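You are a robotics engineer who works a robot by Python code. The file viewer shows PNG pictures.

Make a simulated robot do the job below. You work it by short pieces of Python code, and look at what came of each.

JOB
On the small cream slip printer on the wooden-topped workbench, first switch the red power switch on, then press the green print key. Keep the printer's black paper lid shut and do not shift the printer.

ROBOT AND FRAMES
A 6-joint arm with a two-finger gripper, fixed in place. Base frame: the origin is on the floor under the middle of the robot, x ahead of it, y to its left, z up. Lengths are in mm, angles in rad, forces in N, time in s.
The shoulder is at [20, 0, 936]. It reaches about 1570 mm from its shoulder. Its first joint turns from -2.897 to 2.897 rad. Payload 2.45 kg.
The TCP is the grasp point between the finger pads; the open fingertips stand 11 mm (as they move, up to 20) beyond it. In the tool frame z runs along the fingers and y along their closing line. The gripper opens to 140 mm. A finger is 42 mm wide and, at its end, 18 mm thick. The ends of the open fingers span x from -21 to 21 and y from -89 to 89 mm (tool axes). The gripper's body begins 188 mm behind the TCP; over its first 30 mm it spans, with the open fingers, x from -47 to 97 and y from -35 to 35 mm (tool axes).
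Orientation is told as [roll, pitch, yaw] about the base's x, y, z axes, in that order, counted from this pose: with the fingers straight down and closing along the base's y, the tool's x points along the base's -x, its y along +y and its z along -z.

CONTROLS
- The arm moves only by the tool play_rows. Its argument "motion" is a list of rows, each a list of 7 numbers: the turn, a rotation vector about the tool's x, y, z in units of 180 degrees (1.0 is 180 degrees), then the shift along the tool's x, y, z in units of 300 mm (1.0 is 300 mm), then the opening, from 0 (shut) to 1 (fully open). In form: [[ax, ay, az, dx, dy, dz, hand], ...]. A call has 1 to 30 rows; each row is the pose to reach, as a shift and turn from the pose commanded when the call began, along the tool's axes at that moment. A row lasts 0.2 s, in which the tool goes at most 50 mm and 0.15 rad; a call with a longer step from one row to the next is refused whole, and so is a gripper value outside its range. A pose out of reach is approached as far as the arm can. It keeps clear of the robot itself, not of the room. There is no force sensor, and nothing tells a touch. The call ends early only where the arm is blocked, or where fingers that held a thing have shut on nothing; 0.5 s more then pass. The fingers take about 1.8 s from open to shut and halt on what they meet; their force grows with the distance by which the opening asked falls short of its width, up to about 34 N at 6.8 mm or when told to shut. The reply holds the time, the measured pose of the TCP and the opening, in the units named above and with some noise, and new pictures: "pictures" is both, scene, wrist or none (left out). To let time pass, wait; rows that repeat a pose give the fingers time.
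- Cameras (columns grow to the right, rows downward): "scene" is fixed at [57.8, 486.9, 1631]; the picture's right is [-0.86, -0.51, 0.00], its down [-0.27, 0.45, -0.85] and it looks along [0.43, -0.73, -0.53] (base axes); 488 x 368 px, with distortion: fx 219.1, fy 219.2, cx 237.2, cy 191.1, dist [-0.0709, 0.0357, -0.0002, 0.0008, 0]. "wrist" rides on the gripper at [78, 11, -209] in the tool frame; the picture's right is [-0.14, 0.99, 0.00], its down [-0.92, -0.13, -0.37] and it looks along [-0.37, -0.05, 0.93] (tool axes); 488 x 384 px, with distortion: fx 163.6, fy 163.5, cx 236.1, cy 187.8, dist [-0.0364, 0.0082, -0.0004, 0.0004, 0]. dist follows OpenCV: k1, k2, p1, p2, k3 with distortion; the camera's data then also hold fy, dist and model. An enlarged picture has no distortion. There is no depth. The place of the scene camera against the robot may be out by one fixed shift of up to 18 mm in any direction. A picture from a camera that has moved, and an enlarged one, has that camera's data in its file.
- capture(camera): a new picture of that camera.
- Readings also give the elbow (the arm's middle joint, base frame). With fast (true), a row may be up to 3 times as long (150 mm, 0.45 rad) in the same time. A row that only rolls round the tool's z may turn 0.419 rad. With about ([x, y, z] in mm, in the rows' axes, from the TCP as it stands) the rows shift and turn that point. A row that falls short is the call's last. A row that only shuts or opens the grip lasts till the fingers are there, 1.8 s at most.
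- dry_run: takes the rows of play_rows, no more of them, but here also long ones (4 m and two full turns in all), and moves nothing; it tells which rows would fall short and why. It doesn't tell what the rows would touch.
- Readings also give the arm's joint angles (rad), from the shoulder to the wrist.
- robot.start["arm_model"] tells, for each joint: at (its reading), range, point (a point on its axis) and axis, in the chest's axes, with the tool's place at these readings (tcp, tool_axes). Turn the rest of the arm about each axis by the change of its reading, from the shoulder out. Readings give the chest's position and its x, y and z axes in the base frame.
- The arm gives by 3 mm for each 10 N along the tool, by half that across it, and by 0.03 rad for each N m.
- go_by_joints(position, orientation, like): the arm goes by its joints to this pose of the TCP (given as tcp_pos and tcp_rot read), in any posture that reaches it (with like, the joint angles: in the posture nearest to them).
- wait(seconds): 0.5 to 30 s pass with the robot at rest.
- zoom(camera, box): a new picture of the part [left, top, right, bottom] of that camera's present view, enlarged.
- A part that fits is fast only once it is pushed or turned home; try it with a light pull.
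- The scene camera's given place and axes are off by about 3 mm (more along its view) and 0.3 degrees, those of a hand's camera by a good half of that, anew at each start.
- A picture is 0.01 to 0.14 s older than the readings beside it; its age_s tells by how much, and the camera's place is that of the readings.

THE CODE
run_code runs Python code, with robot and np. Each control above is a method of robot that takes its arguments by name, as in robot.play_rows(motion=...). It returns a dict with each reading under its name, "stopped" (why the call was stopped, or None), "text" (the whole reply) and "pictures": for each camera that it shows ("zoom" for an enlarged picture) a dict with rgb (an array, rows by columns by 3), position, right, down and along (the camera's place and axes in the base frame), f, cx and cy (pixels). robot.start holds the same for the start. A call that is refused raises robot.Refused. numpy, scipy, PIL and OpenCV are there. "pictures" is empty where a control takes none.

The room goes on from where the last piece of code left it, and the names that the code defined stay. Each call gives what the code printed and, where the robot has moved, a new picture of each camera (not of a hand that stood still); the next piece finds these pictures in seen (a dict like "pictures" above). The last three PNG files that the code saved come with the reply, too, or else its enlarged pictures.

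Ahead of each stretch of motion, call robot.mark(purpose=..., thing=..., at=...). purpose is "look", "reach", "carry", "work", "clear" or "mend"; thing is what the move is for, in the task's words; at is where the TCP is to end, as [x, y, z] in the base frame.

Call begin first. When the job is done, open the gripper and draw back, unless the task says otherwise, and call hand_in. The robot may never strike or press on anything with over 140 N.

Request:
begin()

```text
The code runs in /workdir/runs/start0.
time: 0.0
tcp_pos: [699.9, -188.0, 1161.5]
tcp_rot: [0.0, 0.001, -0.001]
width: 139.9
joint angles: [0.269, 0.176, 0.0, 1.728, 0.0, 1.236, -0.269]
elbow: [182.9, -44.6, 1617.9]
chest position: [0.1, 0.3, 935.9]
chest axes: [[1.0, 0.0004, -0.0001], [-0.0004, 1.0, 0.0], [0.0001, 0.0, 1.0]]
at 0 s; pictures: scene, wrist
```

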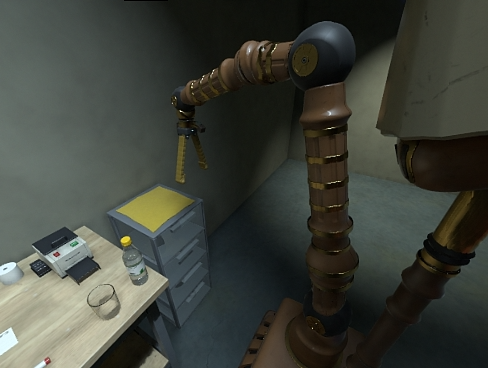

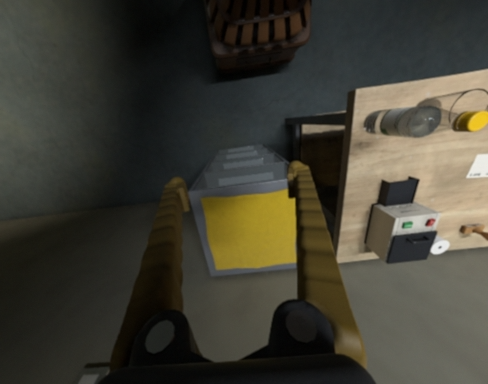

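```python
print(robot.start.keys())
print(robot.start['arm_model'])
for k,v in robot.start['pictures'].items():
    print(k,{a:b for a,b in v.items() if a!='rgb'})
z1=robot.zoom(camera='scene',box=[20,215,110,295])
z2=robot.zoom(camera='wrist',box=[360,170,460,270])
for z in (z1,z2):
    print(z['text']); print({a:b for a,b in z['pictures']['zoom'].items() if a!='rgb'})
```

```text
dict_keys(['stopped', 'text', 'time', 'tcp_pos', 'tcp_rot', 'width', 'joint angles', 'elbow', 'chest position', 'chest axes', 'pictures', 'arm_model'])
{'at': [0.26896, 0.17663, 0.0, 1.72875, -0.0007, 1.23534, -0.26913], 'range': [[-2.86234, 2.86234], [-1.46608, 2.05949], [0.0, 0.0], [0.03491, 2.56563], [-2.86234, 2.86234], [-2.00713, 2.00713], [-3.00197, 3.00197]], 'point': [[19.9, 0.0, -216.9], [19.9, 0.0, 0.3], [55.5, -9.8, 207.0], [184.1, -45.3, 680.9], [359.6, -93.6, 668.6], [700.2, -187.5, 545.8], [700.2, -187.6, 475.8]], 'axis': [[0.0001, 0.0, -1.0], [0.2657, 0.964, 0.0], [0.0, 0.0, 0.0], [0.2657, 0.964, 0.0], [0.9106, -0.251, -0.3282], [0.2655, 0.9641, -0.0006], [0.0008, -0.0008, -1.0]], 'slides': [False, False, False, False, False, False, False], 'tcp': [700.4, -187.8, 225.8], 'tool_axes': [[-1.0, -0.0003, -0.0008], [-0.0003, 1.0, -0.0008], [0.0008, -0.0008, -1.0]]}
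scene {'position': array([  57.8,  486.9, 1631. ]), 'right': array([-0.8594, -0.5114,  0.    ]), 'down': array([-0.2693,  0.4525, -0.8502]), 'along': array([ 0.4348, -0.7306, -0.5265]), 'f': 219.1, 'cx': 237.2, 'cy': 191.1, 'fy': 219.2, 'dist': array([-0.0709,  0.0357, -0.0002,  0.0008,  0.    ]), 'model': 'radial', 'age_s': 0.11}
wrist {'position': array([ 624.4, -175.5, 1369.1]), 'right': array([ 1.360e-01,  9.907e-01, -5.000e-04]), 'down': array([ 0.9209, -0.1263,  0.3687]), 'along': array([ 0.3652, -0.0507, -0.9295]), 'f': 163.6, 'cx': 236.1, 'cy': 187.8, 'fy': 163.5, 'dist': array([-0.0364,  0.0082, -0.0004,  0.0004,  0.    ]), 'model': 'radial', 'age_s': 0.106}
4.47 times; it has an f, cx and cy of its own
{'position': array([  57.8,  486.9, 1631. ]), 'right': array([-0.8594, -0.5114,  0.    ]), 'down': array([-0.2693,  0.4525, -0.8502]), 'along': array([ 0.4348, -0.7306, -0.5265]), 'f': 978.7, 'cx': 1038.7, 'cy': -109.5, 'age_s': 0.11}
3.70 times; it has an f, cx and cy of its own
{'position': array([ 624.4, -175.5, 1369.1]), 'right': array([ 1.360e-01,  9.907e-01, -5.000e-04]), 'down': array([ 0.9209, -0.1263,  0.3687]), 'along': array([ 0.3652, -0.0507, -0.9295]), 'f': 605.1, 'cx': -420.3, 'cy': 67.8, 'age_s': 0.106}
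at 0 s; pictures: 002_zoom.png, 003_zoom.png
```

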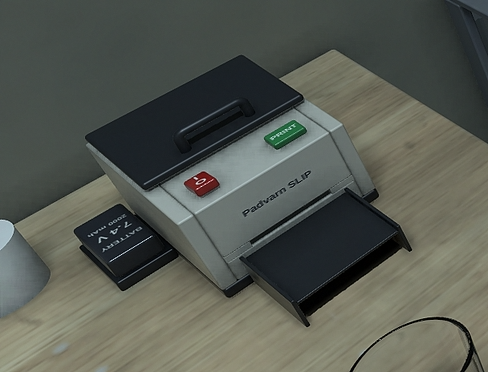

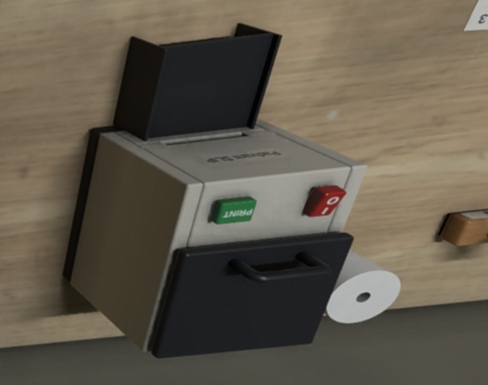

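```python
z3=robot.zoom(camera='scene',box=[48,236,84,263])
z4=robot.zoom(camera='wrist',box=[396,208,444,240])
z5=robot.zoom(camera='scene',box=[0,200,200,368])
for z in (z3,z4,z5):
    print(z['text']); print({a:b for a,b in z['pictures']['zoom'].items() if a!='rgb'})
```

```text
12.65 times; it has an f, cx and cy of its own
{'position': array([  57.8,  486.9, 1631. ]), 'right': array([-0.8594, -0.5114,  0.    ]), 'down': array([-0.2693,  0.4525, -0.8502]), 'along': array([ 0.4348, -0.7306, -0.5265]), 'f': 2772.0, 'cx': 2487.4, 'cy': -579.4, 'age_s': 0.11}
9.46 times; it has an f, cx and cy of its own
{'position': array([ 624.4, -175.5, 1369.1]), 'right': array([ 1.360e-01,  9.907e-01, -5.000e-04]), 'down': array([ 0.9209, -0.1263,  0.3687]), 'along': array([ 0.3652, -0.0507, -0.9295]), 'f': 1547.1, 'cx': -1555.4, 'cy': -163.8, 'age_s': 0.106}
2.13 times; it has an f, cx and cy of its own
{'position': array([  57.8,  486.9, 1631. ]), 'right': array([-0.8594, -0.5114,  0.    ]), 'down': array([-0.2693,  0.4525, -0.8502]), 'along': array([ 0.4348, -0.7306, -0.5265]), 'f': 467.6, 'cx': 546.1, 'cy': -19.2, 'age_s': 0.11}
at 0 s; pictures: 004_zoom.png, 005_zoom.png, 006_zoom.png
```

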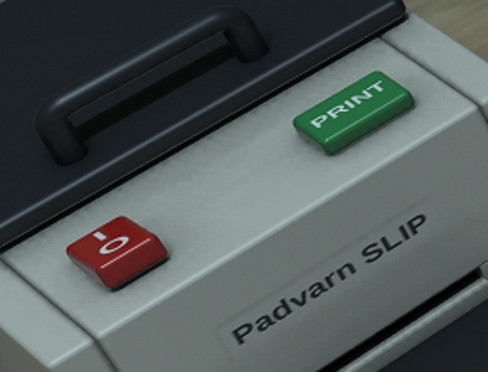

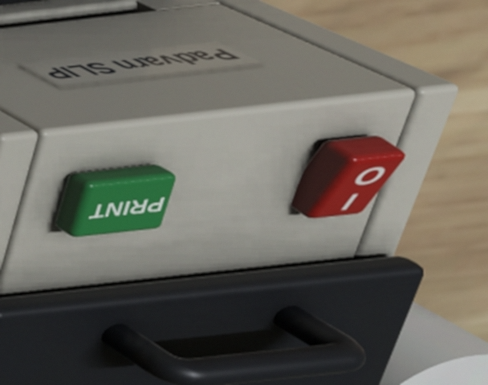

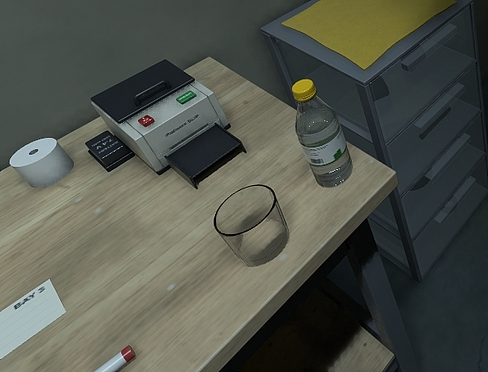

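```python
def ray(p,uv):
    d=p['along']+p['right']*(uv[0]-p['cx'])/p['f']+p['down']*(uv[1]-p['cy'])/p['f']
    return np.array(p['position'],float),d/np.linalg.norm(d)
def tri(*obs):
    A=np.zeros((3,3));b=np.zeros(3);rs=[ray(p,uv) for p,uv in obs]
    for o,d in rs:
        M=np.eye(3)-np.outer(d,d);A+=M;b+=M@o
    x=np.linalg.solve(A,b)
    return x,[round(float(np.linalg.norm(np.cross(x-o,d))),1) for o,d in rs]
def proj(p,x):
    v=np.array(x)-p['position'];z=v@p['along']
    return np.array([p['cx']+p['f']*(v@p['right'])/z,p['cy']+p['f']*(v@p['down'])/z])
S=z3['pictures']['zoom'];W=z4['pictures']['zoom']
from PIL import Image
Image.fromarray(S['rgb']).crop((40,190,200,310)).resize((960,720),Image.BICUBIC).save('a.png')
Image.fromarray(W['rgb']).crop((270,115,430,235)).resize((960,720),Image.BICUBIC).save('b.png')
for n,a,b in [('O',(114,245),(370,176)),('I',(99,235),(350,203)),('PRINT',(347,104),(128,208)),('seamL',(95,336),(415,90)),('seamR',(476,108),(42,132))]:
    print(n,*tri((S,a),(W,b)))
S1=z1['pictures']['zoom'];W1=z2['pictures']['zoom']
for n,a,b in [('lidFL',(143,185),(352,235)),('lidFR',(303,96),(179,251)),('lidBR',(242,55),(157,356)),('lidBL',(85,137),(311,343)),('trayR',(411,250),(130,38))]:
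    print(n,*tri((S1,a),(W1,b)))
```

```text
O [963.8297867  354.89312994 980.96045573] [2.1, 2.1]
I [974.97378199 354.90556092 978.86406028] [2.2, 2.2]
PRINT [967.30214648 288.57050272 979.55927651] [2.3, 2.3]
seamL [942.92111537 372.41131418 971.05909302] [2.4, 2.4]
seamR [942.36956557 265.56177148 971.01838736] [1.9, 1.9]
lidFL [1000.66173524  381.63708707  980.48184567] [3.0, 3.0]
lidFR [1000.99919364  254.47923792  977.90276352] [3.3, 3.3]
lidBR [1108.63444668  256.23964712  981.6286334 ] [3.0, 3.0]
lidBL [1111.64985383  382.98401532  980.28966045] [2.3, 2.3]
trayR [857.35007049 273.23458802 873.50764001] [1.1, 1.1]
at 0 s; pictures: a.png, b.png
```

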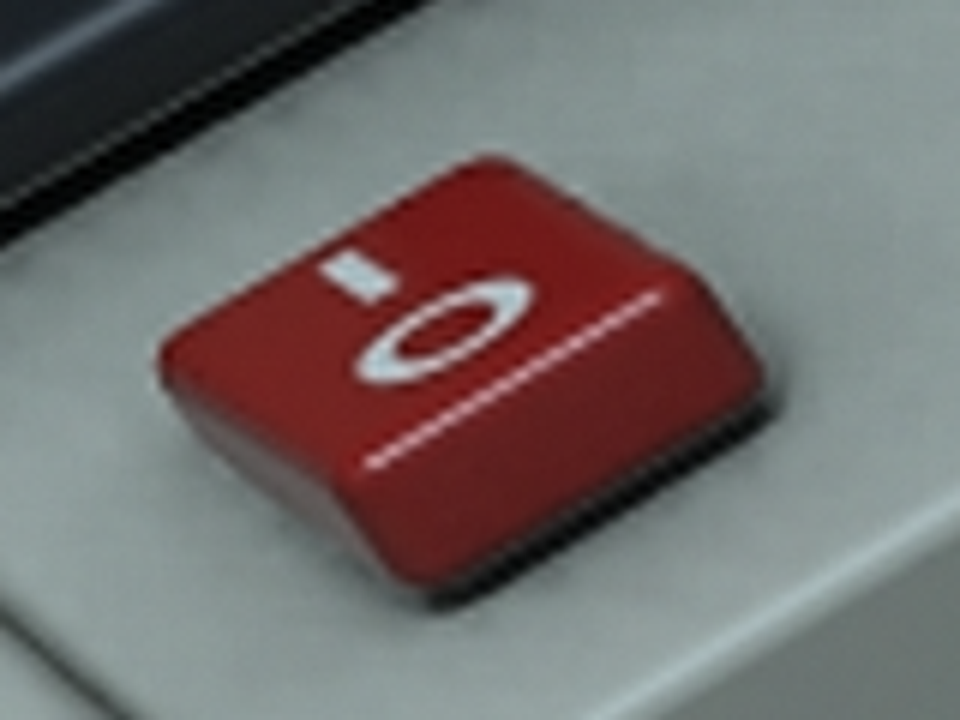

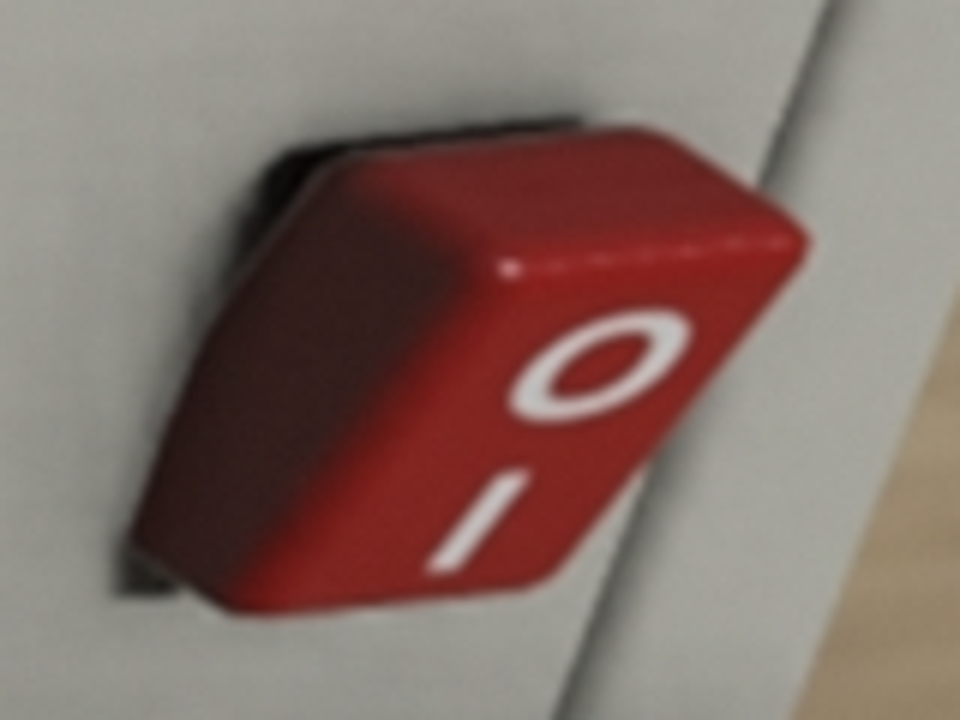

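```python
z6=robot.zoom(camera='scene',box=[150,115,230,190])
z7=robot.zoom(camera='wrist',box=[150,145,330,245])
z8=robot.zoom(camera='wrist',box=[340,60,488,280])
for z in (z6,z7,z8):
    print(z['text']); print({a:b for a,b in z['pictures']['zoom'].items() if a!='rgb'})
```

```text
4.88 times; it has an f, cx and cy of its own
{'position': array([  57.8,  486.9, 1631. ]), 'right': array([-0.8594, -0.5114,  0.    ]), 'down': array([-0.2693,  0.4525, -0.8502]), 'along': array([ 0.4348, -0.7306, -0.5265]), 'f': 1068.4, 'cx': 477.9, 'cy': 377.7, 'age_s': 0.11}
2.67 times; it has an f, cx and cy of its own
{'position': array([ 624.4, -175.5, 1369.1]), 'right': array([ 1.360e-01,  9.907e-01, -5.000e-04]), 'down': array([ 0.9209, -0.1263,  0.3687]), 'along': array([ 0.3652, -0.0507, -0.9295]), 'f': 437.0, 'cx': 233.3, 'cy': 172.8, 'age_s': 0.106}
1.68 times; it has an f, cx and cy of its own
{'position': array([ 624.4, -175.5, 1369.1]), 'right': array([ 1.360e-01,  9.907e-01, -5.000e-04]), 'down': array([ 0.9209, -0.1263,  0.3687]), 'along': array([ 0.3652, -0.0507, -0.9295]), 'f': 275.6, 'cx': 42.2, 'cy': 223.6, 'age_s': 0.106}
at 0 s; pictures: 007_zoom.png, 008_zoom.png, 009_zoom.png
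```

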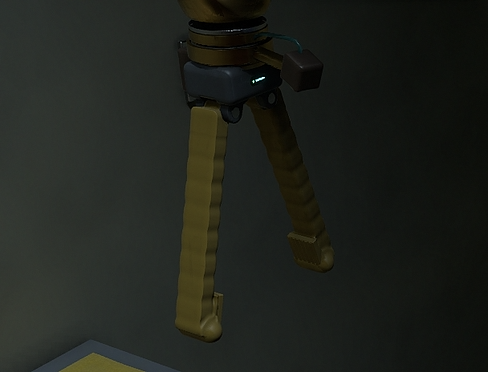

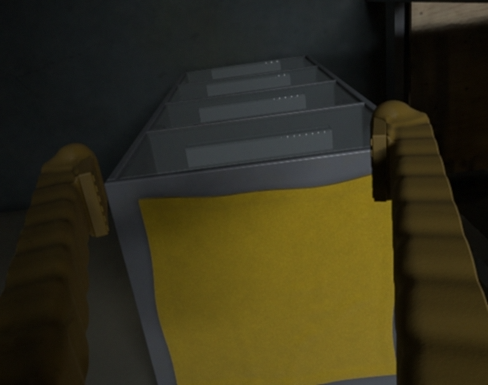

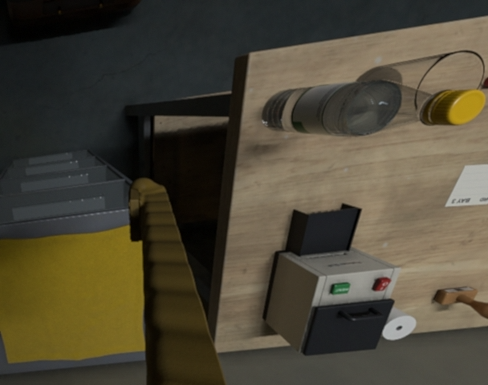

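```python
z9=robot.zoom(camera='scene',box=[168,152,214,188])
F=z9['pictures']['zoom']
def bright(p,name,g=0.55,s=2,box=None):
    im=Image.fromarray((255*(p['rgb']/255.)**g).astype(np.uint8))
    if box: im=im.crop(box)
    im.resize((im.width*s,im.height*s),Image.BICUBIC).save(name)
bright(F,'a.png')
bright(z7['pictures']['zoom'],'b.png')
print({a:b for a,b in F.items() if a!='rgb'})
S5=z5['pictures']['zoom'];W8=z8['pictures']['zoom']
print('cap',tri((S5,(303,86)),(W8,(464,106))))
print('corner',tri((S5,(397,174)),(W8,(248,54))))
print('handleL',tri((S,(52,112)),(W,(350,355))),'handleR',tri((S,(230,18)),(W,(165,372))))
for dx in (-21,21):
  for dy in (-89,-70,70,89):
    print(dx,dy,2*proj(F,[700+dx,-188+dy,1161.5-11]))
```

```text
{'position': array([  57.8,  486.9, 1631. ]), 'right': array([-0.8594, -0.5114,  0.    ]), 'down': array([-0.2693,  0.4525, -0.8502]), 'along': array([ 0.4348, -0.7306, -0.5265]), 'f': 2244.6, 'cx': 720.8, 'cy': 403.8, 'age_s': 0.11}
cap (array([ 671.89597857,  214.18466438, 1091.81127808]), [1.9, 1.9])
corner (array([579.72361471, 156.25512052, 866.75323525]), [1.7, 1.7])
handleL (array([1012.5899154 ,  343.08312407, 1000.17079283]), [2.3, 2.3]) handleR (array([1014.55348631,  293.72757214,  997.52476894]), [2.3, 2.3])
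-21 -89 [847.01505991 373.98393497]
-21 -70 [798.41280044 404.50632593]
-21 70 [397.18159119 656.48094538]
-21 89 [336.0783068  694.85402424]
21 -89 [709.51086626 335.00344264]
21 -70 [659.96790382 364.51392741]
21 70 [251.78693841 607.64872539]
21 89 [189.75273126 644.59967534]
at 0 s; pictures: a.png, b.png
```

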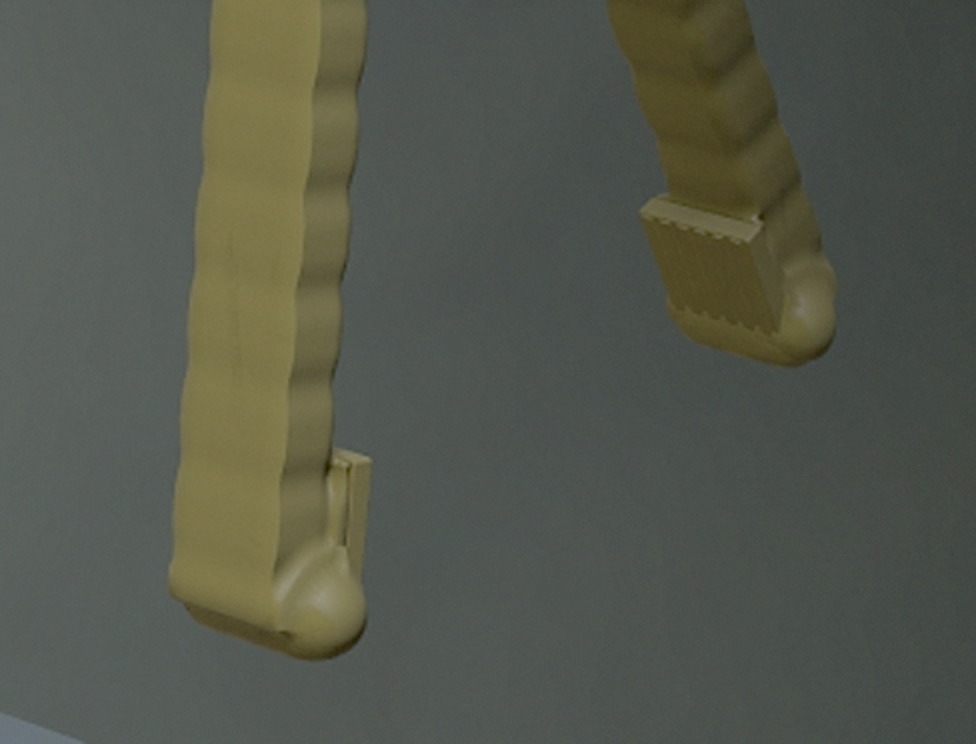

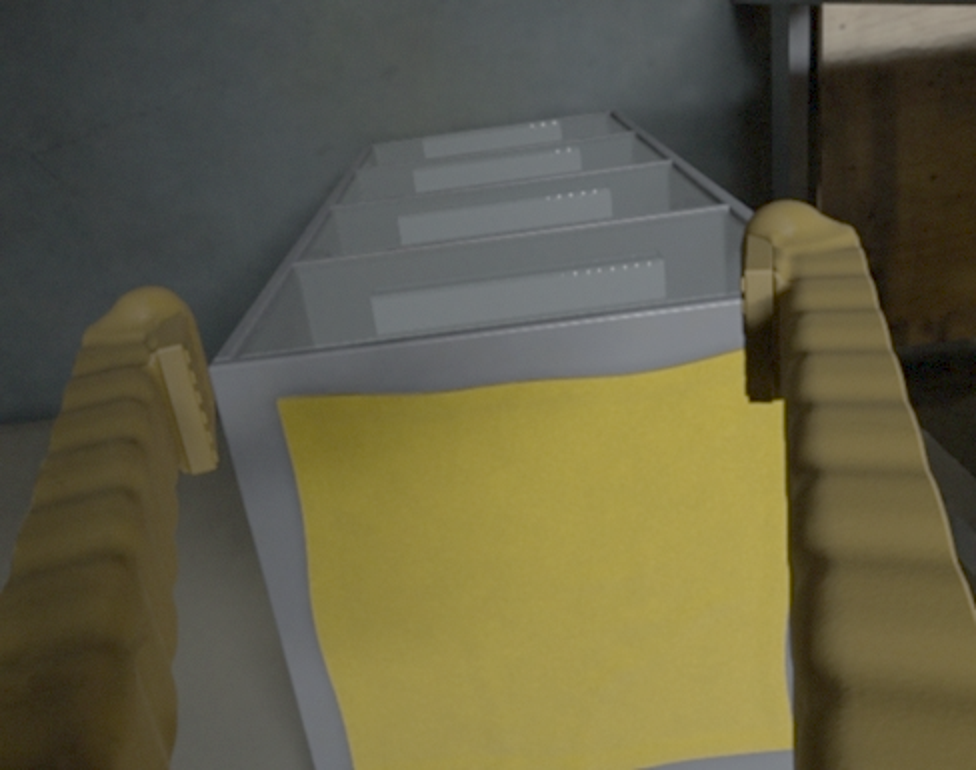

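```python
RT=np.diag([-1.,1.,-1.])
cmd=np.array([700.0,-188.0,1161.5])
def rows_for(pts,hands):
    return [[0,0,0,*((RT.T@(np.array(p)-cmd))/300).tolist(),float(h)] for p,h in zip(pts,hands)]
def play(pts,hands=None,pictures='both'):
    global cmd
    if hands is None: hands=[0]*len(pts)
    r=robot.play_rows(motion=rows_for(pts,hands),pictures=pictures)
    cmd=np.array(pts[-1],float)
    print(r['text'],'\nstopped',r['stopped'],'cmd',cmd)
    return r
def ease(n,ramp=0.3):
    t=(np.arange(n)+0.5)/n
    v=np.minimum(1,np.minimum(t,1-t)/ramp)
    return np.cumsum(v)/v.sum()
goal=np.array([950.,346.,1045.])
n=19
s=ease(n)
pts=[cmd+(goal-cmd)*np.array([u,u,u**2]) for u in s]
hands=np.clip(1-(np.arange(n)+1)/12,0,1)
print(np.linalg.norm(np.diff([cmd]+pts,axis=0),axis=1).round(0))
d=robot.dry_run(motion=rows_for(pts,hands));print(d['text'])
```

```text
[ 4. 12. 19. 27. 35. 43. 45. 45. 45. 45. 45. 46. 46. 45. 37. 29. 21. 13.
  4.]
every row is in reach
at 0 s; pictures: scene, wrist
```

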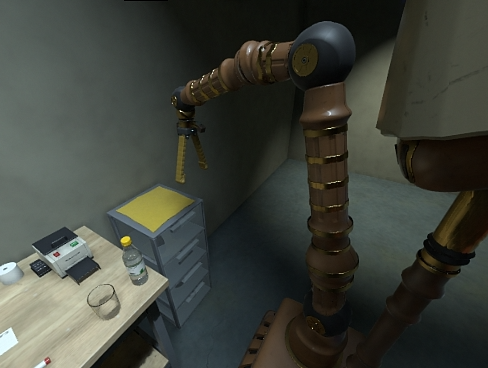

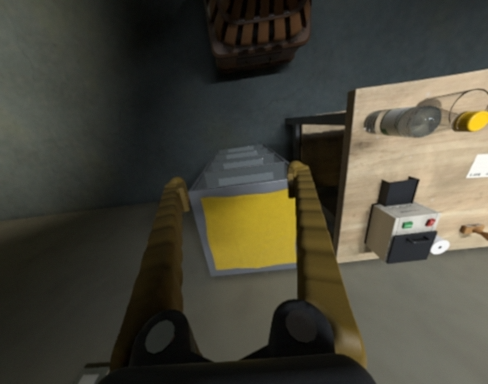

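```python
robot.mark(purpose='reach',thing='red power switch',at=goal.tolist())
r=play(pts,hands)
za=robot.zoom(camera='wrist',box=[170,140,290,235])
zb=robot.zoom(camera='scene',box=[34,222,94,268])
for z in (za,zb):
    print(z['text']); print({a:b for a,b in z['pictures']['zoom'].items() if a!='rgb'})
```

```text
time: 4.8
tcp_pos: [951.5, 343.2, 1046.5]
tcp_rot: [0.002, -0.004, 0.0]
width: 0.0
joint angles: [-0.354, 0.63, 0.0, 1.225, -0.002, 1.285, 0.356]
elbow: [447.5, 154.2, 1474.6]
joints allow a turn about the tool's z of: [2.618, -3.316]
chest position: [0.1, 0.4, 935.9]
chest axes: [[1.0, 0.0004, -0.0001], [-0.0004, 1.0, -0.0001], [0.0001, 0.0001, 1.0]] 
stopped None cmd [ 950.  346. 1045.]
4.02 times; it has an f, cx and cy of its own
{'position': array([ 873.1,  358. , 1254.1]), 'right': array([1.386e-01, 9.904e-01, 7.000e-04]), 'down': array([ 0.9185, -0.1289,  0.3737]), 'along': array([ 0.3701, -0.0511, -0.9275]), 'f': 657.3, 'cx': 269.1, 'cy': 193.6, 'age_s': 0.122}
7.62 times; it has an f, cx and cy of its own
{'position': array([  57.8,  486.9, 1631. ]), 'right': array([-0.8594, -0.5114,  0.    ]), 'down': array([-0.2693,  0.4525, -0.8502]), 'along': array([ 0.4348, -0.7306, -0.5265]), 'f': 1670.6, 'cx': 1610.3, 'cy': -239.4, 'age_s': 0.126}
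at 5 s; pictures: scene, wrist, 014_zoom.png, 015_zoom.png
```

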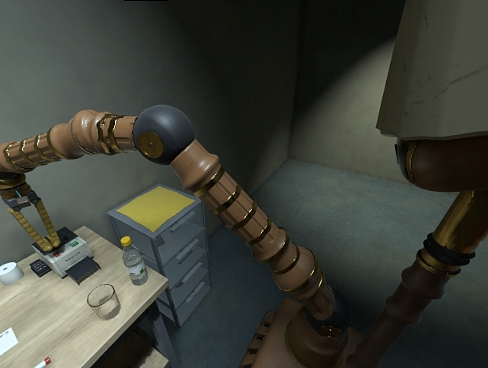

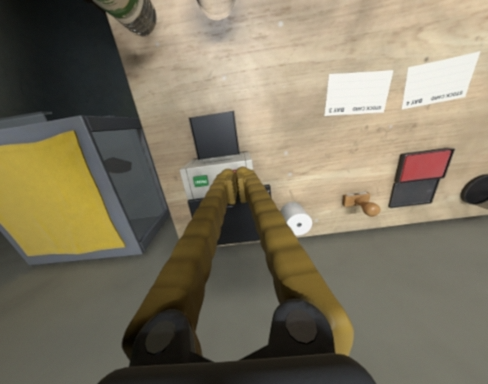

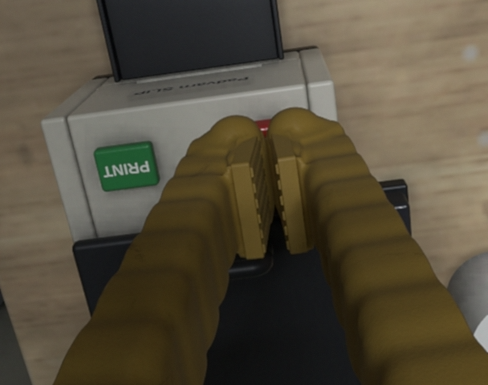

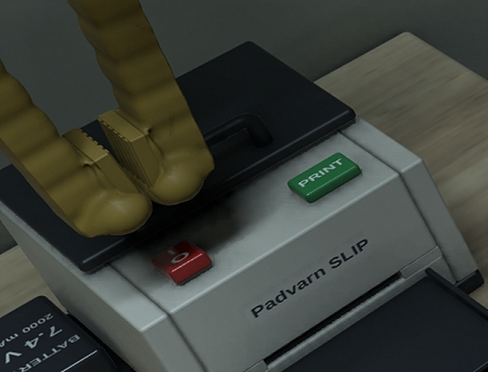

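```python
np.set_printoptions(precision=1,suppress=True)
A=za['pictures']['zoom'];B=zb['pictures']['zoom']
zc=robot.zoom(camera='wrist',box=[176,146,258,206]);C=zc['pictures']['zoom']
print({a:b for a,b in C.items() if a!='rgb'})
bright(C,'a.png',g=0.8);bright(B,'b.png',g=0.6)
for n,a,b,c in [('PRINT',(347,104),(128,208),(127,169)),('seamL',(95,336),(415,90),(307,83)),('seamR',(476,108),(42,132),(66,117))]:
    print(n,'WW',*tri((A,c),(W,b)),'SA',*tri((S,a),(A,c)),'all',*tri((S,a),(W,b),(A,c)))
print(zc.keys())
ps=[robot.capture(camera='wrist') for i in range(6)]
print(ps[0]['text'])
for p in ps: print(p['pictures']['wrist']['position'],(p['pictures']['wrist']['along']*1000),p.get('tcp_pos'))
```

```text
{'position': array([ 873.1,  358. , 1254.1]), 'right': array([0.1, 1. , 0. ]), 'down': array([ 0.9, -0.1,  0.4]), 'along': array([ 0.4, -0.1, -0.9]), 'f': 967.7, 'cx': 358.2, 'cy': 262.8, 'age_s': 0.122}
PRINT WW [961.7 282.7 982.3] [0.3, 0.3] SA [959. 288. 989.] [3.2, 3.2] all [963.2 285.7 982.5] [4.7, 2.0, 3.4]
seamL WW [937.  365.6 973.9] [0.7, 0.7] SA [936.2 369.8 978.2] [4.2, 4.2] all [938.9 369.  973.5] [5.2, 1.8, 4.0]
seamR WW [936.8 259.5 974.8] [0.3, 0.3] SA [935.  265.  979.9] [3.4, 3.4] all [938.2 262.6 974.5] [4.6, 1.9, 3.5]
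dict_keys(['stopped', 'text', '5.92 times; it has an f, cx and cy of its own', 'pictures'])
taken
[ 873.1  358.  1254.1] [ 370.1  -51.1 -927.5] None
[ 873.1  358.  1254.1] [ 370.1  -51.1 -927.5] None
[ 873.1  358.  1254.1] [ 370.1  -51.1 -927.5] None
[ 873.1  358.  1254.1] [ 370.1  -51.1 -927.5] None
[ 873.1  358.  1254.1] [ 370.1  -51.1 -927.5] None
[ 873.1  358.  1254.1] [ 370.1  -51.1 -927.5] None
at 5 s; pictures: a.png, b.png
```

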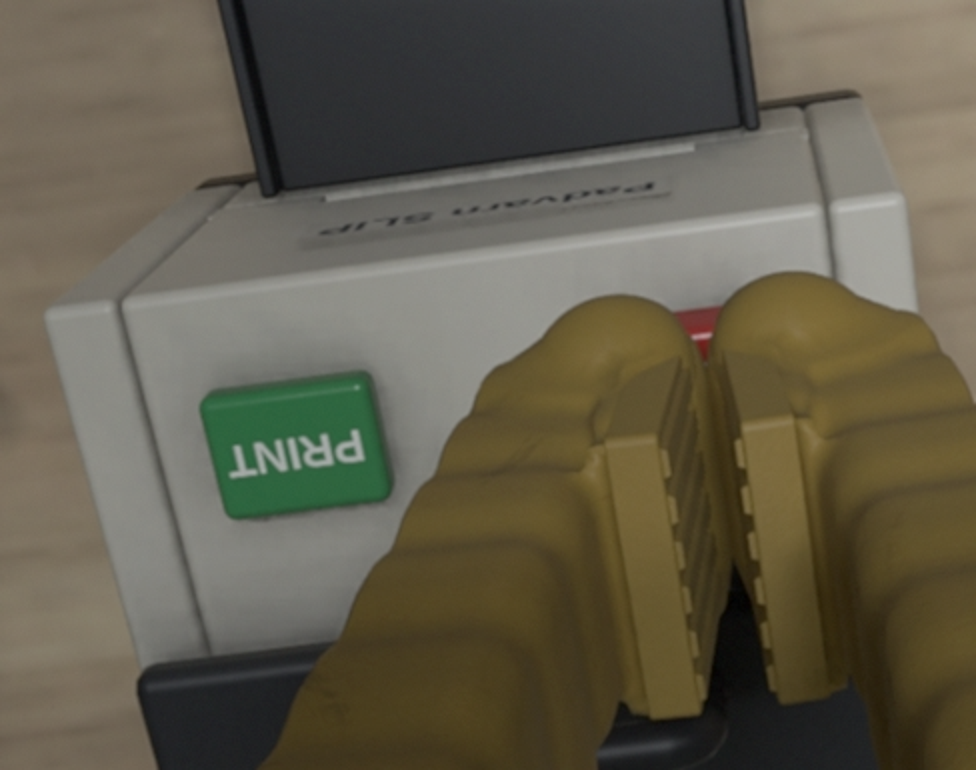

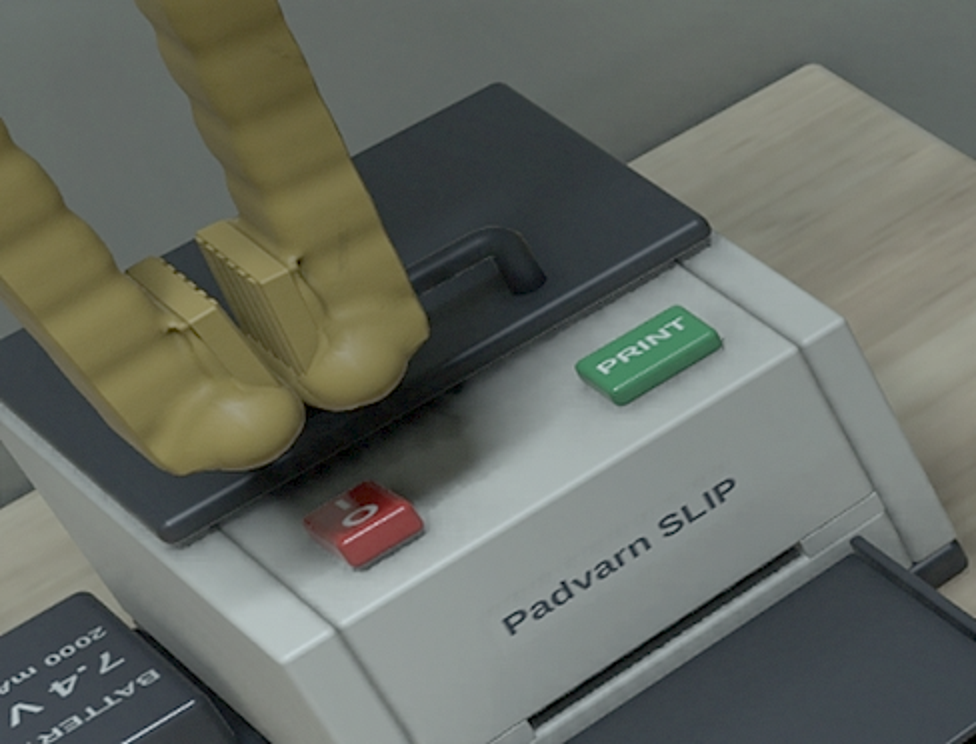

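```python
def onz(p,uv,z):
    o,d=ray(p,uv);return o+d*(z-o[2])/d[2]
h=lambda u,v:((u+.5)/2-.5,(v+.5)/2-.5)
print('key corners',[onz(C,h(*uv),982) for uv in [(203,410),(370,388),(392,498),(228,520)]])
print('rocker front top edge',onz(C,h(702,337),985))
print('lid front',onz(C,h(200,672),982))
# tip sphere centres
tc=np.array(r['tcp_pos'])
for n,a,b in [('-y',(352,360),(620,375)),('+y',(252,415),(795,352))]:
    x,e=tri((B,h(*a)),(C,h(*b)));print(n,x-tc,e)
# scene shift from WW points
P=[tri((A,c),(W,b))[0] for b,c in [((128,208),(127,169)),((415,90),(307,83)),((42,132),(66,117))]]
sh=[]
for x,a in zip(P,[(347,104),(95,336),(476,108)]):
    o,d=ray(S,a);v=x-o;sh.append(v-d*(v@d))
sh=np.mean(sh,0);print('shift',sh)
B2=dict(B);B2['position']=B['position']+sh
S2=dict(S);S2['position']=S['position']+sh
for n,a,b in [('-y',(352,360),(620,375)),('+y',(252,415),(795,352))]:
    x,e=tri((B2,h(*a)),(C,h(*b)));print(n,x-tc,e)
for n,a,b in [('pad-y',(256,280),(654,436)),('pad+y',(214,308),(744,422))]:
    x,e=tri((B2,h(*a)),(C,h(*b)));print(n,x-tc,e)
ca=lambda u,v:(40+(u+.5)/6-.5,190+(v+.5)/6-.5)
cb=lambda u,v:(270+(u+.5)/6-.5,115+(v+.5)/6-.5)
for n,a,b in [('FL top',(340,478),(805,240)),('FR top',(690,280),(490,270)),('BR top',(492,160),(240,605)),('BL top',(162,358),(550,582)),('FR bot',(765,385),(335,165)),('O',(445,330),(600,366)),('I',(360,277),(480,522))]:
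    print(n,*tri((S2,ca(*a)),(W,cb(*b))))
```

```text
key corners [array([952.8, 270.3, 982. ]), array([952.9, 295.4, 982. ]), array([970.4, 295.2, 982. ]), array([970.4, 269.9, 982. ])]
rocker front top edge [951.1 345.1 985. ]
lid front [994.8 259.6 982. ]
-y [-13.3  -1.7  -4.9] [3.6, 3.6]
+y [-12.7  18.6  -5.7] [3.7, 3.7]
shift [-2.7 -7.6 -1.7]
-y [-12.5  -6.   -8.9] [0.2, 0.2]
+y [-12.5  14.6  -8.7] [0.3, 0.3]
pad-y [-16.1   0.6  25.4] [0.7, 0.7]
pad+y [-15.7   9.5  23.8] [0.6, 0.6]
FL top [952.1 355.5 984. ] [0.0, 0.0]
FR top [951.5 340.5 984.1] [0.2, 0.2]
BR top [974.8 340.8 979.6] [0.1, 0.1]
BL top [975.1 355.5 979.4] [0.2, 0.2]
FR bot [950.1 340.5 977.2] [0.1, 0.1]
O [958.6 348.3 983.8] [0.0, 0.0]
I [969.3 348.3 981.5] [0.0, 0.0]
at 5 s; pictures: none, as the robot has not moved
```

```python
robot.mark(purpose='work',thing='red power switch',at=[941,336.5,996.5])
pts=[[948,344,1041],[944.5,340,1032],[942,337.5,1022],[941,336.5,1013],[941,336.5,1007],[941,336.5,1003],[941,336.5,1000],[941,336.5,998],[941,336.5,996.5]]
r=play(pts)
za=robot.zoom(camera='wrist',box=[170,140,290,235])
zb=robot.zoom(camera='scene',box=[40,230,88,266])
bright(zb['pictures']['zoom'],'b.png',g=0.6);bright(za['pictures']['zoom'],'a.png',g=0.8)
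```

```text
time: 6.9
tcp_pos: [941.3, 334.7, 1002.2]
tcp_rot: [0.004, -0.01, -0.002]
width: 0.0
joint angles: [-0.349, 0.623, 0.0, 1.316, 0.0, 1.194, 0.349]
elbow: [443.7, 152.4, 1476.5]
joints allow a turn about the tool's z of: [2.618, -3.316]
chest position: [-0.0, 0.3, 935.9]
chest axes: [[1.0, 0.0004, 0.0], [-0.0004, 1.0, 0.0], [0.0, 0.0, 1.0]] 
stopped None cmd [941.  336.5 996.5]
at 7 s; pictures: scene, wrist, b.png, a.png
```

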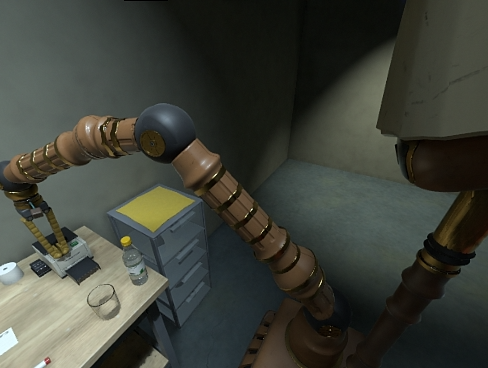

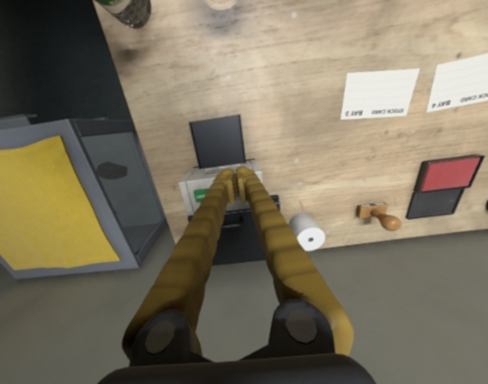

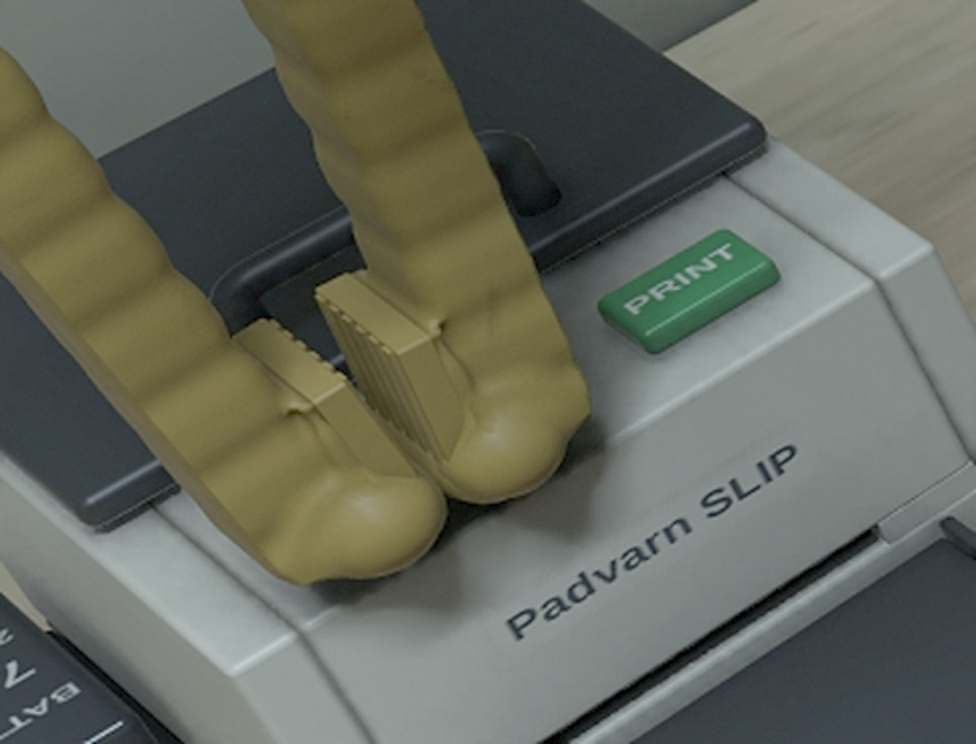

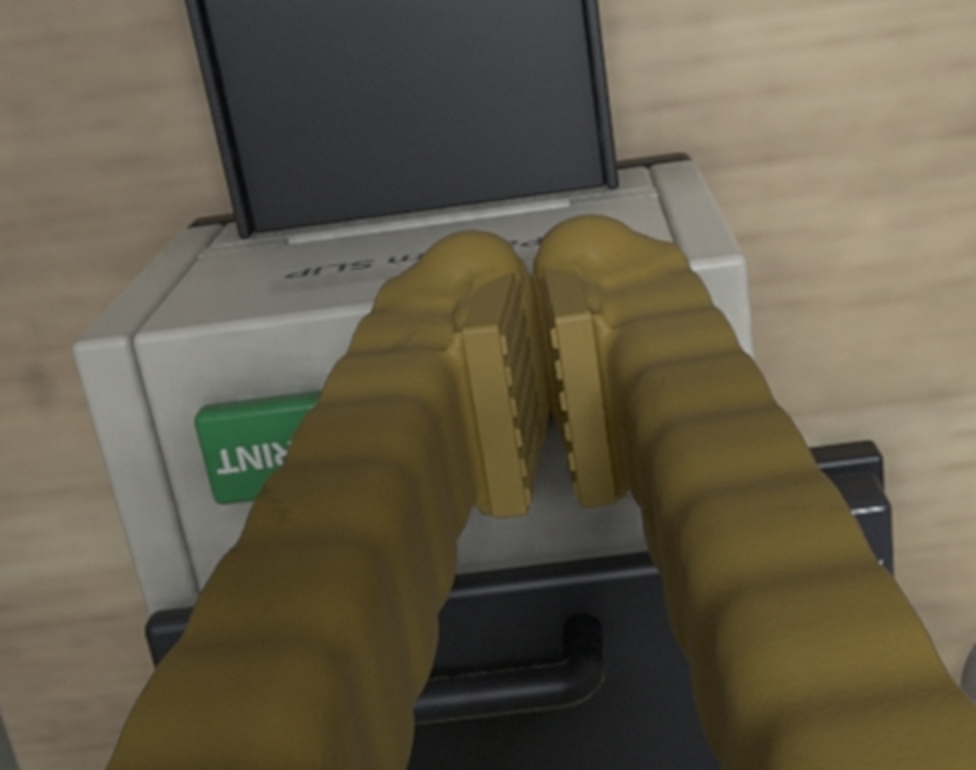

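```python
A3=za['pictures']['zoom'];B3=dict(zb['pictures']['zoom']);B3['position']=B3['position']+sh
print(A3['position'])
for n,a,b in [('-y',(505,438),(470,295)),('+y',(380,510),(590,280)),('pad-y',(394,351),(499,330)),('pad+y',(346,381),(557,318)),('seamR',(872,281),(131,338))]:
    x,e=tri((B3,h(*a)),(A3,h(*b)));print(n,x,e)
for q in [(972,355.5,985),(972,340.5,985),(975,355.5,980),(975,340.5,980)]:
    print(q,2*proj(B3,q),2*proj(A3,q))
```

```text
[ 862.8  346.4 1209.6]
-y [931.1 325.6 993.1] [0.3, 0.3]
+y [931.3 346.9 993.3] [0.7, 0.7]
pad-y [ 926.3  333.1 1027.3] [1.0, 1.0]
pad+y [ 925.8  341.6 1027.1] [0.9, 0.9]
seamR [935.9 259.5 976. ] [0.4, 0.4]
(972, 355.5, 985) [252.7 483.3] [663.2 464.4]
(972, 340.5, 985) [338.5 433.5] [584.4 474.4]
(975, 355.5, 980) [257.1 494.7] [662.4 467.2]
(975, 340.5, 980) [342.4 445. ] [585.4 477. ]
at 7 s; pictures: none, as the robot has not moved
```

```python
robot.mark(purpose='reach',thing='green print key',at=[957,292,1016])
pts=[[941,336.5,1003],[941,336,1013],[944,328,1021],[950,312,1023],[955,298,1020],[957,292,1016]]
r=play(pts)
za=robot.zoom(camera='wrist',box=[190,140,310,235])
zb=robot.zoom(camera='scene',box=[48,236,84,263])
bright(zb['pictures']['zoom'],'b.png',g=0.6);bright(za['pictures']['zoom'],'a.png',g=0.8);bright(S,'c.png',g=0.6)
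```

```text
time: 8.4
tcp_pos: [957.9, 293.5, 1018.0]
tcp_rot: [0.003, -0.001, 0.001]
width: 0.0
joint angles: [-0.302, 0.621, 0.0, 1.29, 0.002, 1.227, 0.302]
elbow: [448.7, 133.9, 1478.6]
joints allow a turn about the tool's z of: [2.618, -3.316]
chest position: [0.1, 0.4, 935.9]
chest axes: [[1.0, 0.0004, -0.0001], [-0.0004, 1.0, -0.0001], [0.0001, 0.0001, 1.0]] 
stopped None cmd [ 957.  292. 1016.]
at 8 s; pictures: scene, wrist, b.png, a.png, c.png
```

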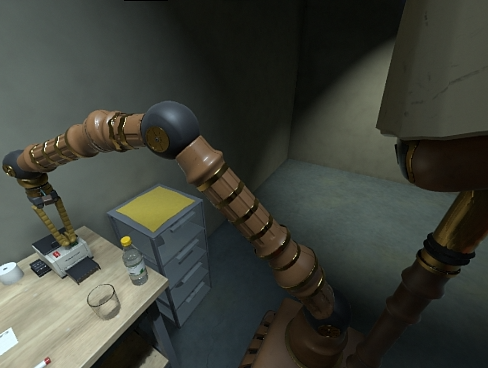

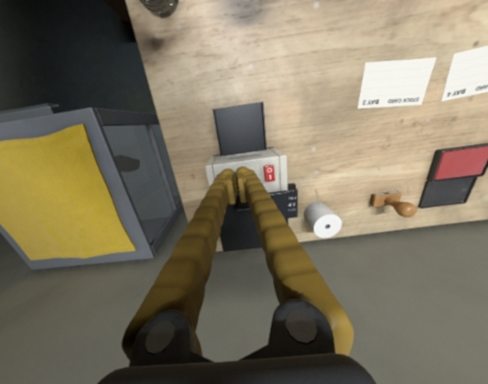

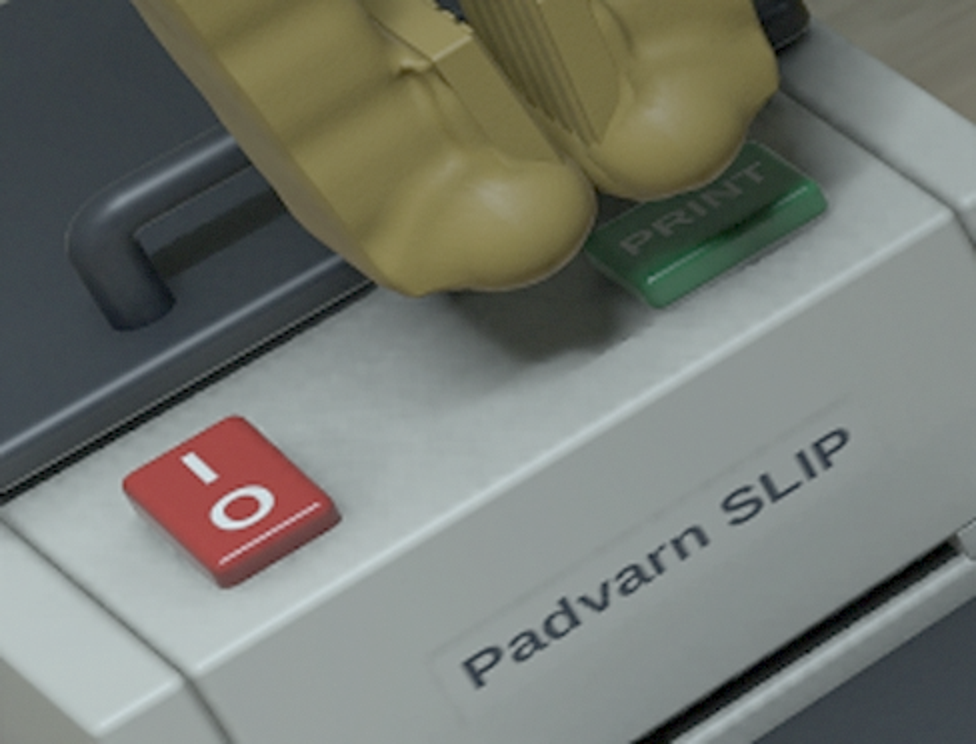

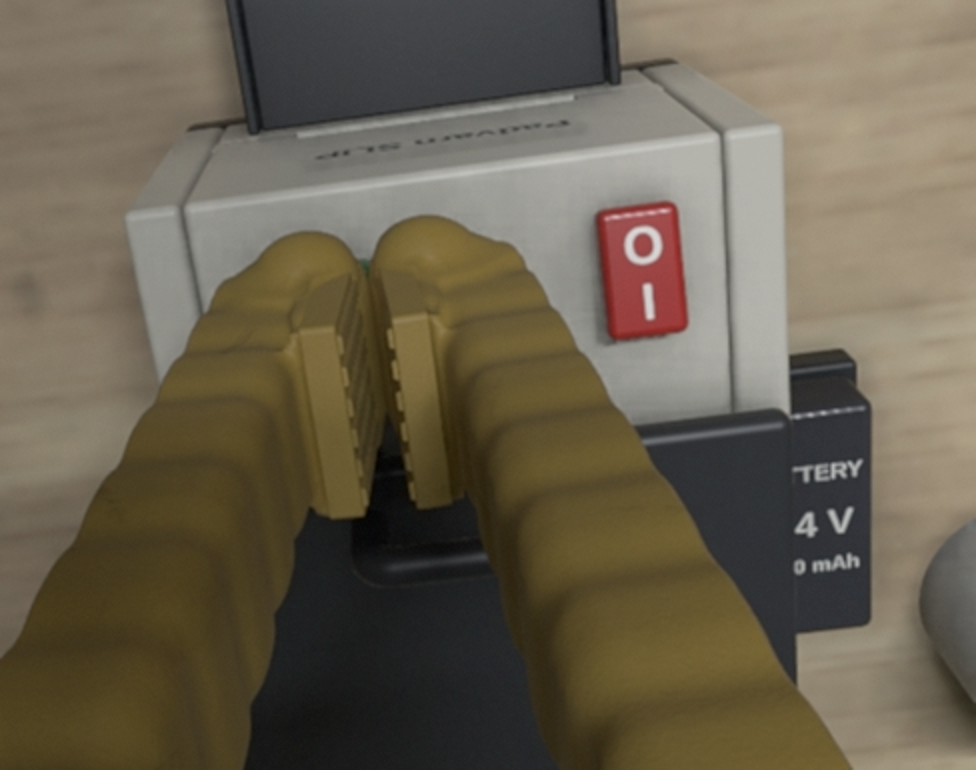

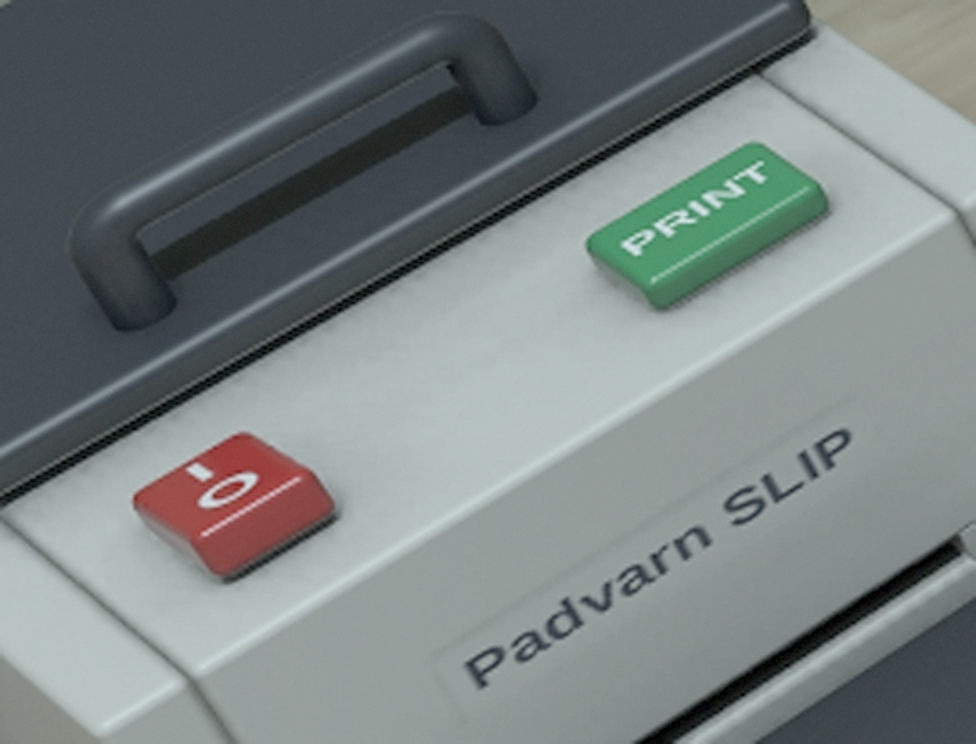

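```python
robot.mark(purpose='work',thing='green print key',at=[957,291,994.5])
pts=[[957,291.5,1011],[957,291,1005],[957,291,1001],[957,291,998],[957,291,996],[957,291,994.5]]
r=play(pts)
za=robot.zoom(camera='wrist',box=[190,140,310,235])
zb=robot.zoom(camera='scene',box=[48,236,84,263])
zc=robot.zoom(camera='scene',box=[20,215,110,295])
bright(zb['pictures']['zoom'],'b.png',g=0.6);bright(za['pictures']['zoom'],'a.png',g=0.8);bright(zc['pictures']['zoom'],'c.png',g=0.7)
```

```text
time: 9.8
tcp_pos: [957.6, 290.1, 1000.9]
tcp_rot: [-0.002, -0.005, 0.0]
width: 0.0
joint angles: [-0.3, 0.628, 0.0, 1.312, -0.003, 1.197, 0.302]
elbow: [451.0, 135.9, 1473.9]
joints allow a turn about the tool's z of: [2.618, -3.316]
chest position: [-0.0, 0.3, 935.9]
chest axes: [[1.0, 0.0004, 0.0], [-0.0004, 1.0, 0.0], [0.0, 0.0, 1.0]] 
stopped None cmd [957.  291.  994.5]
at 10 s; pictures: scene, wrist, b.png, a.png, c.png
```

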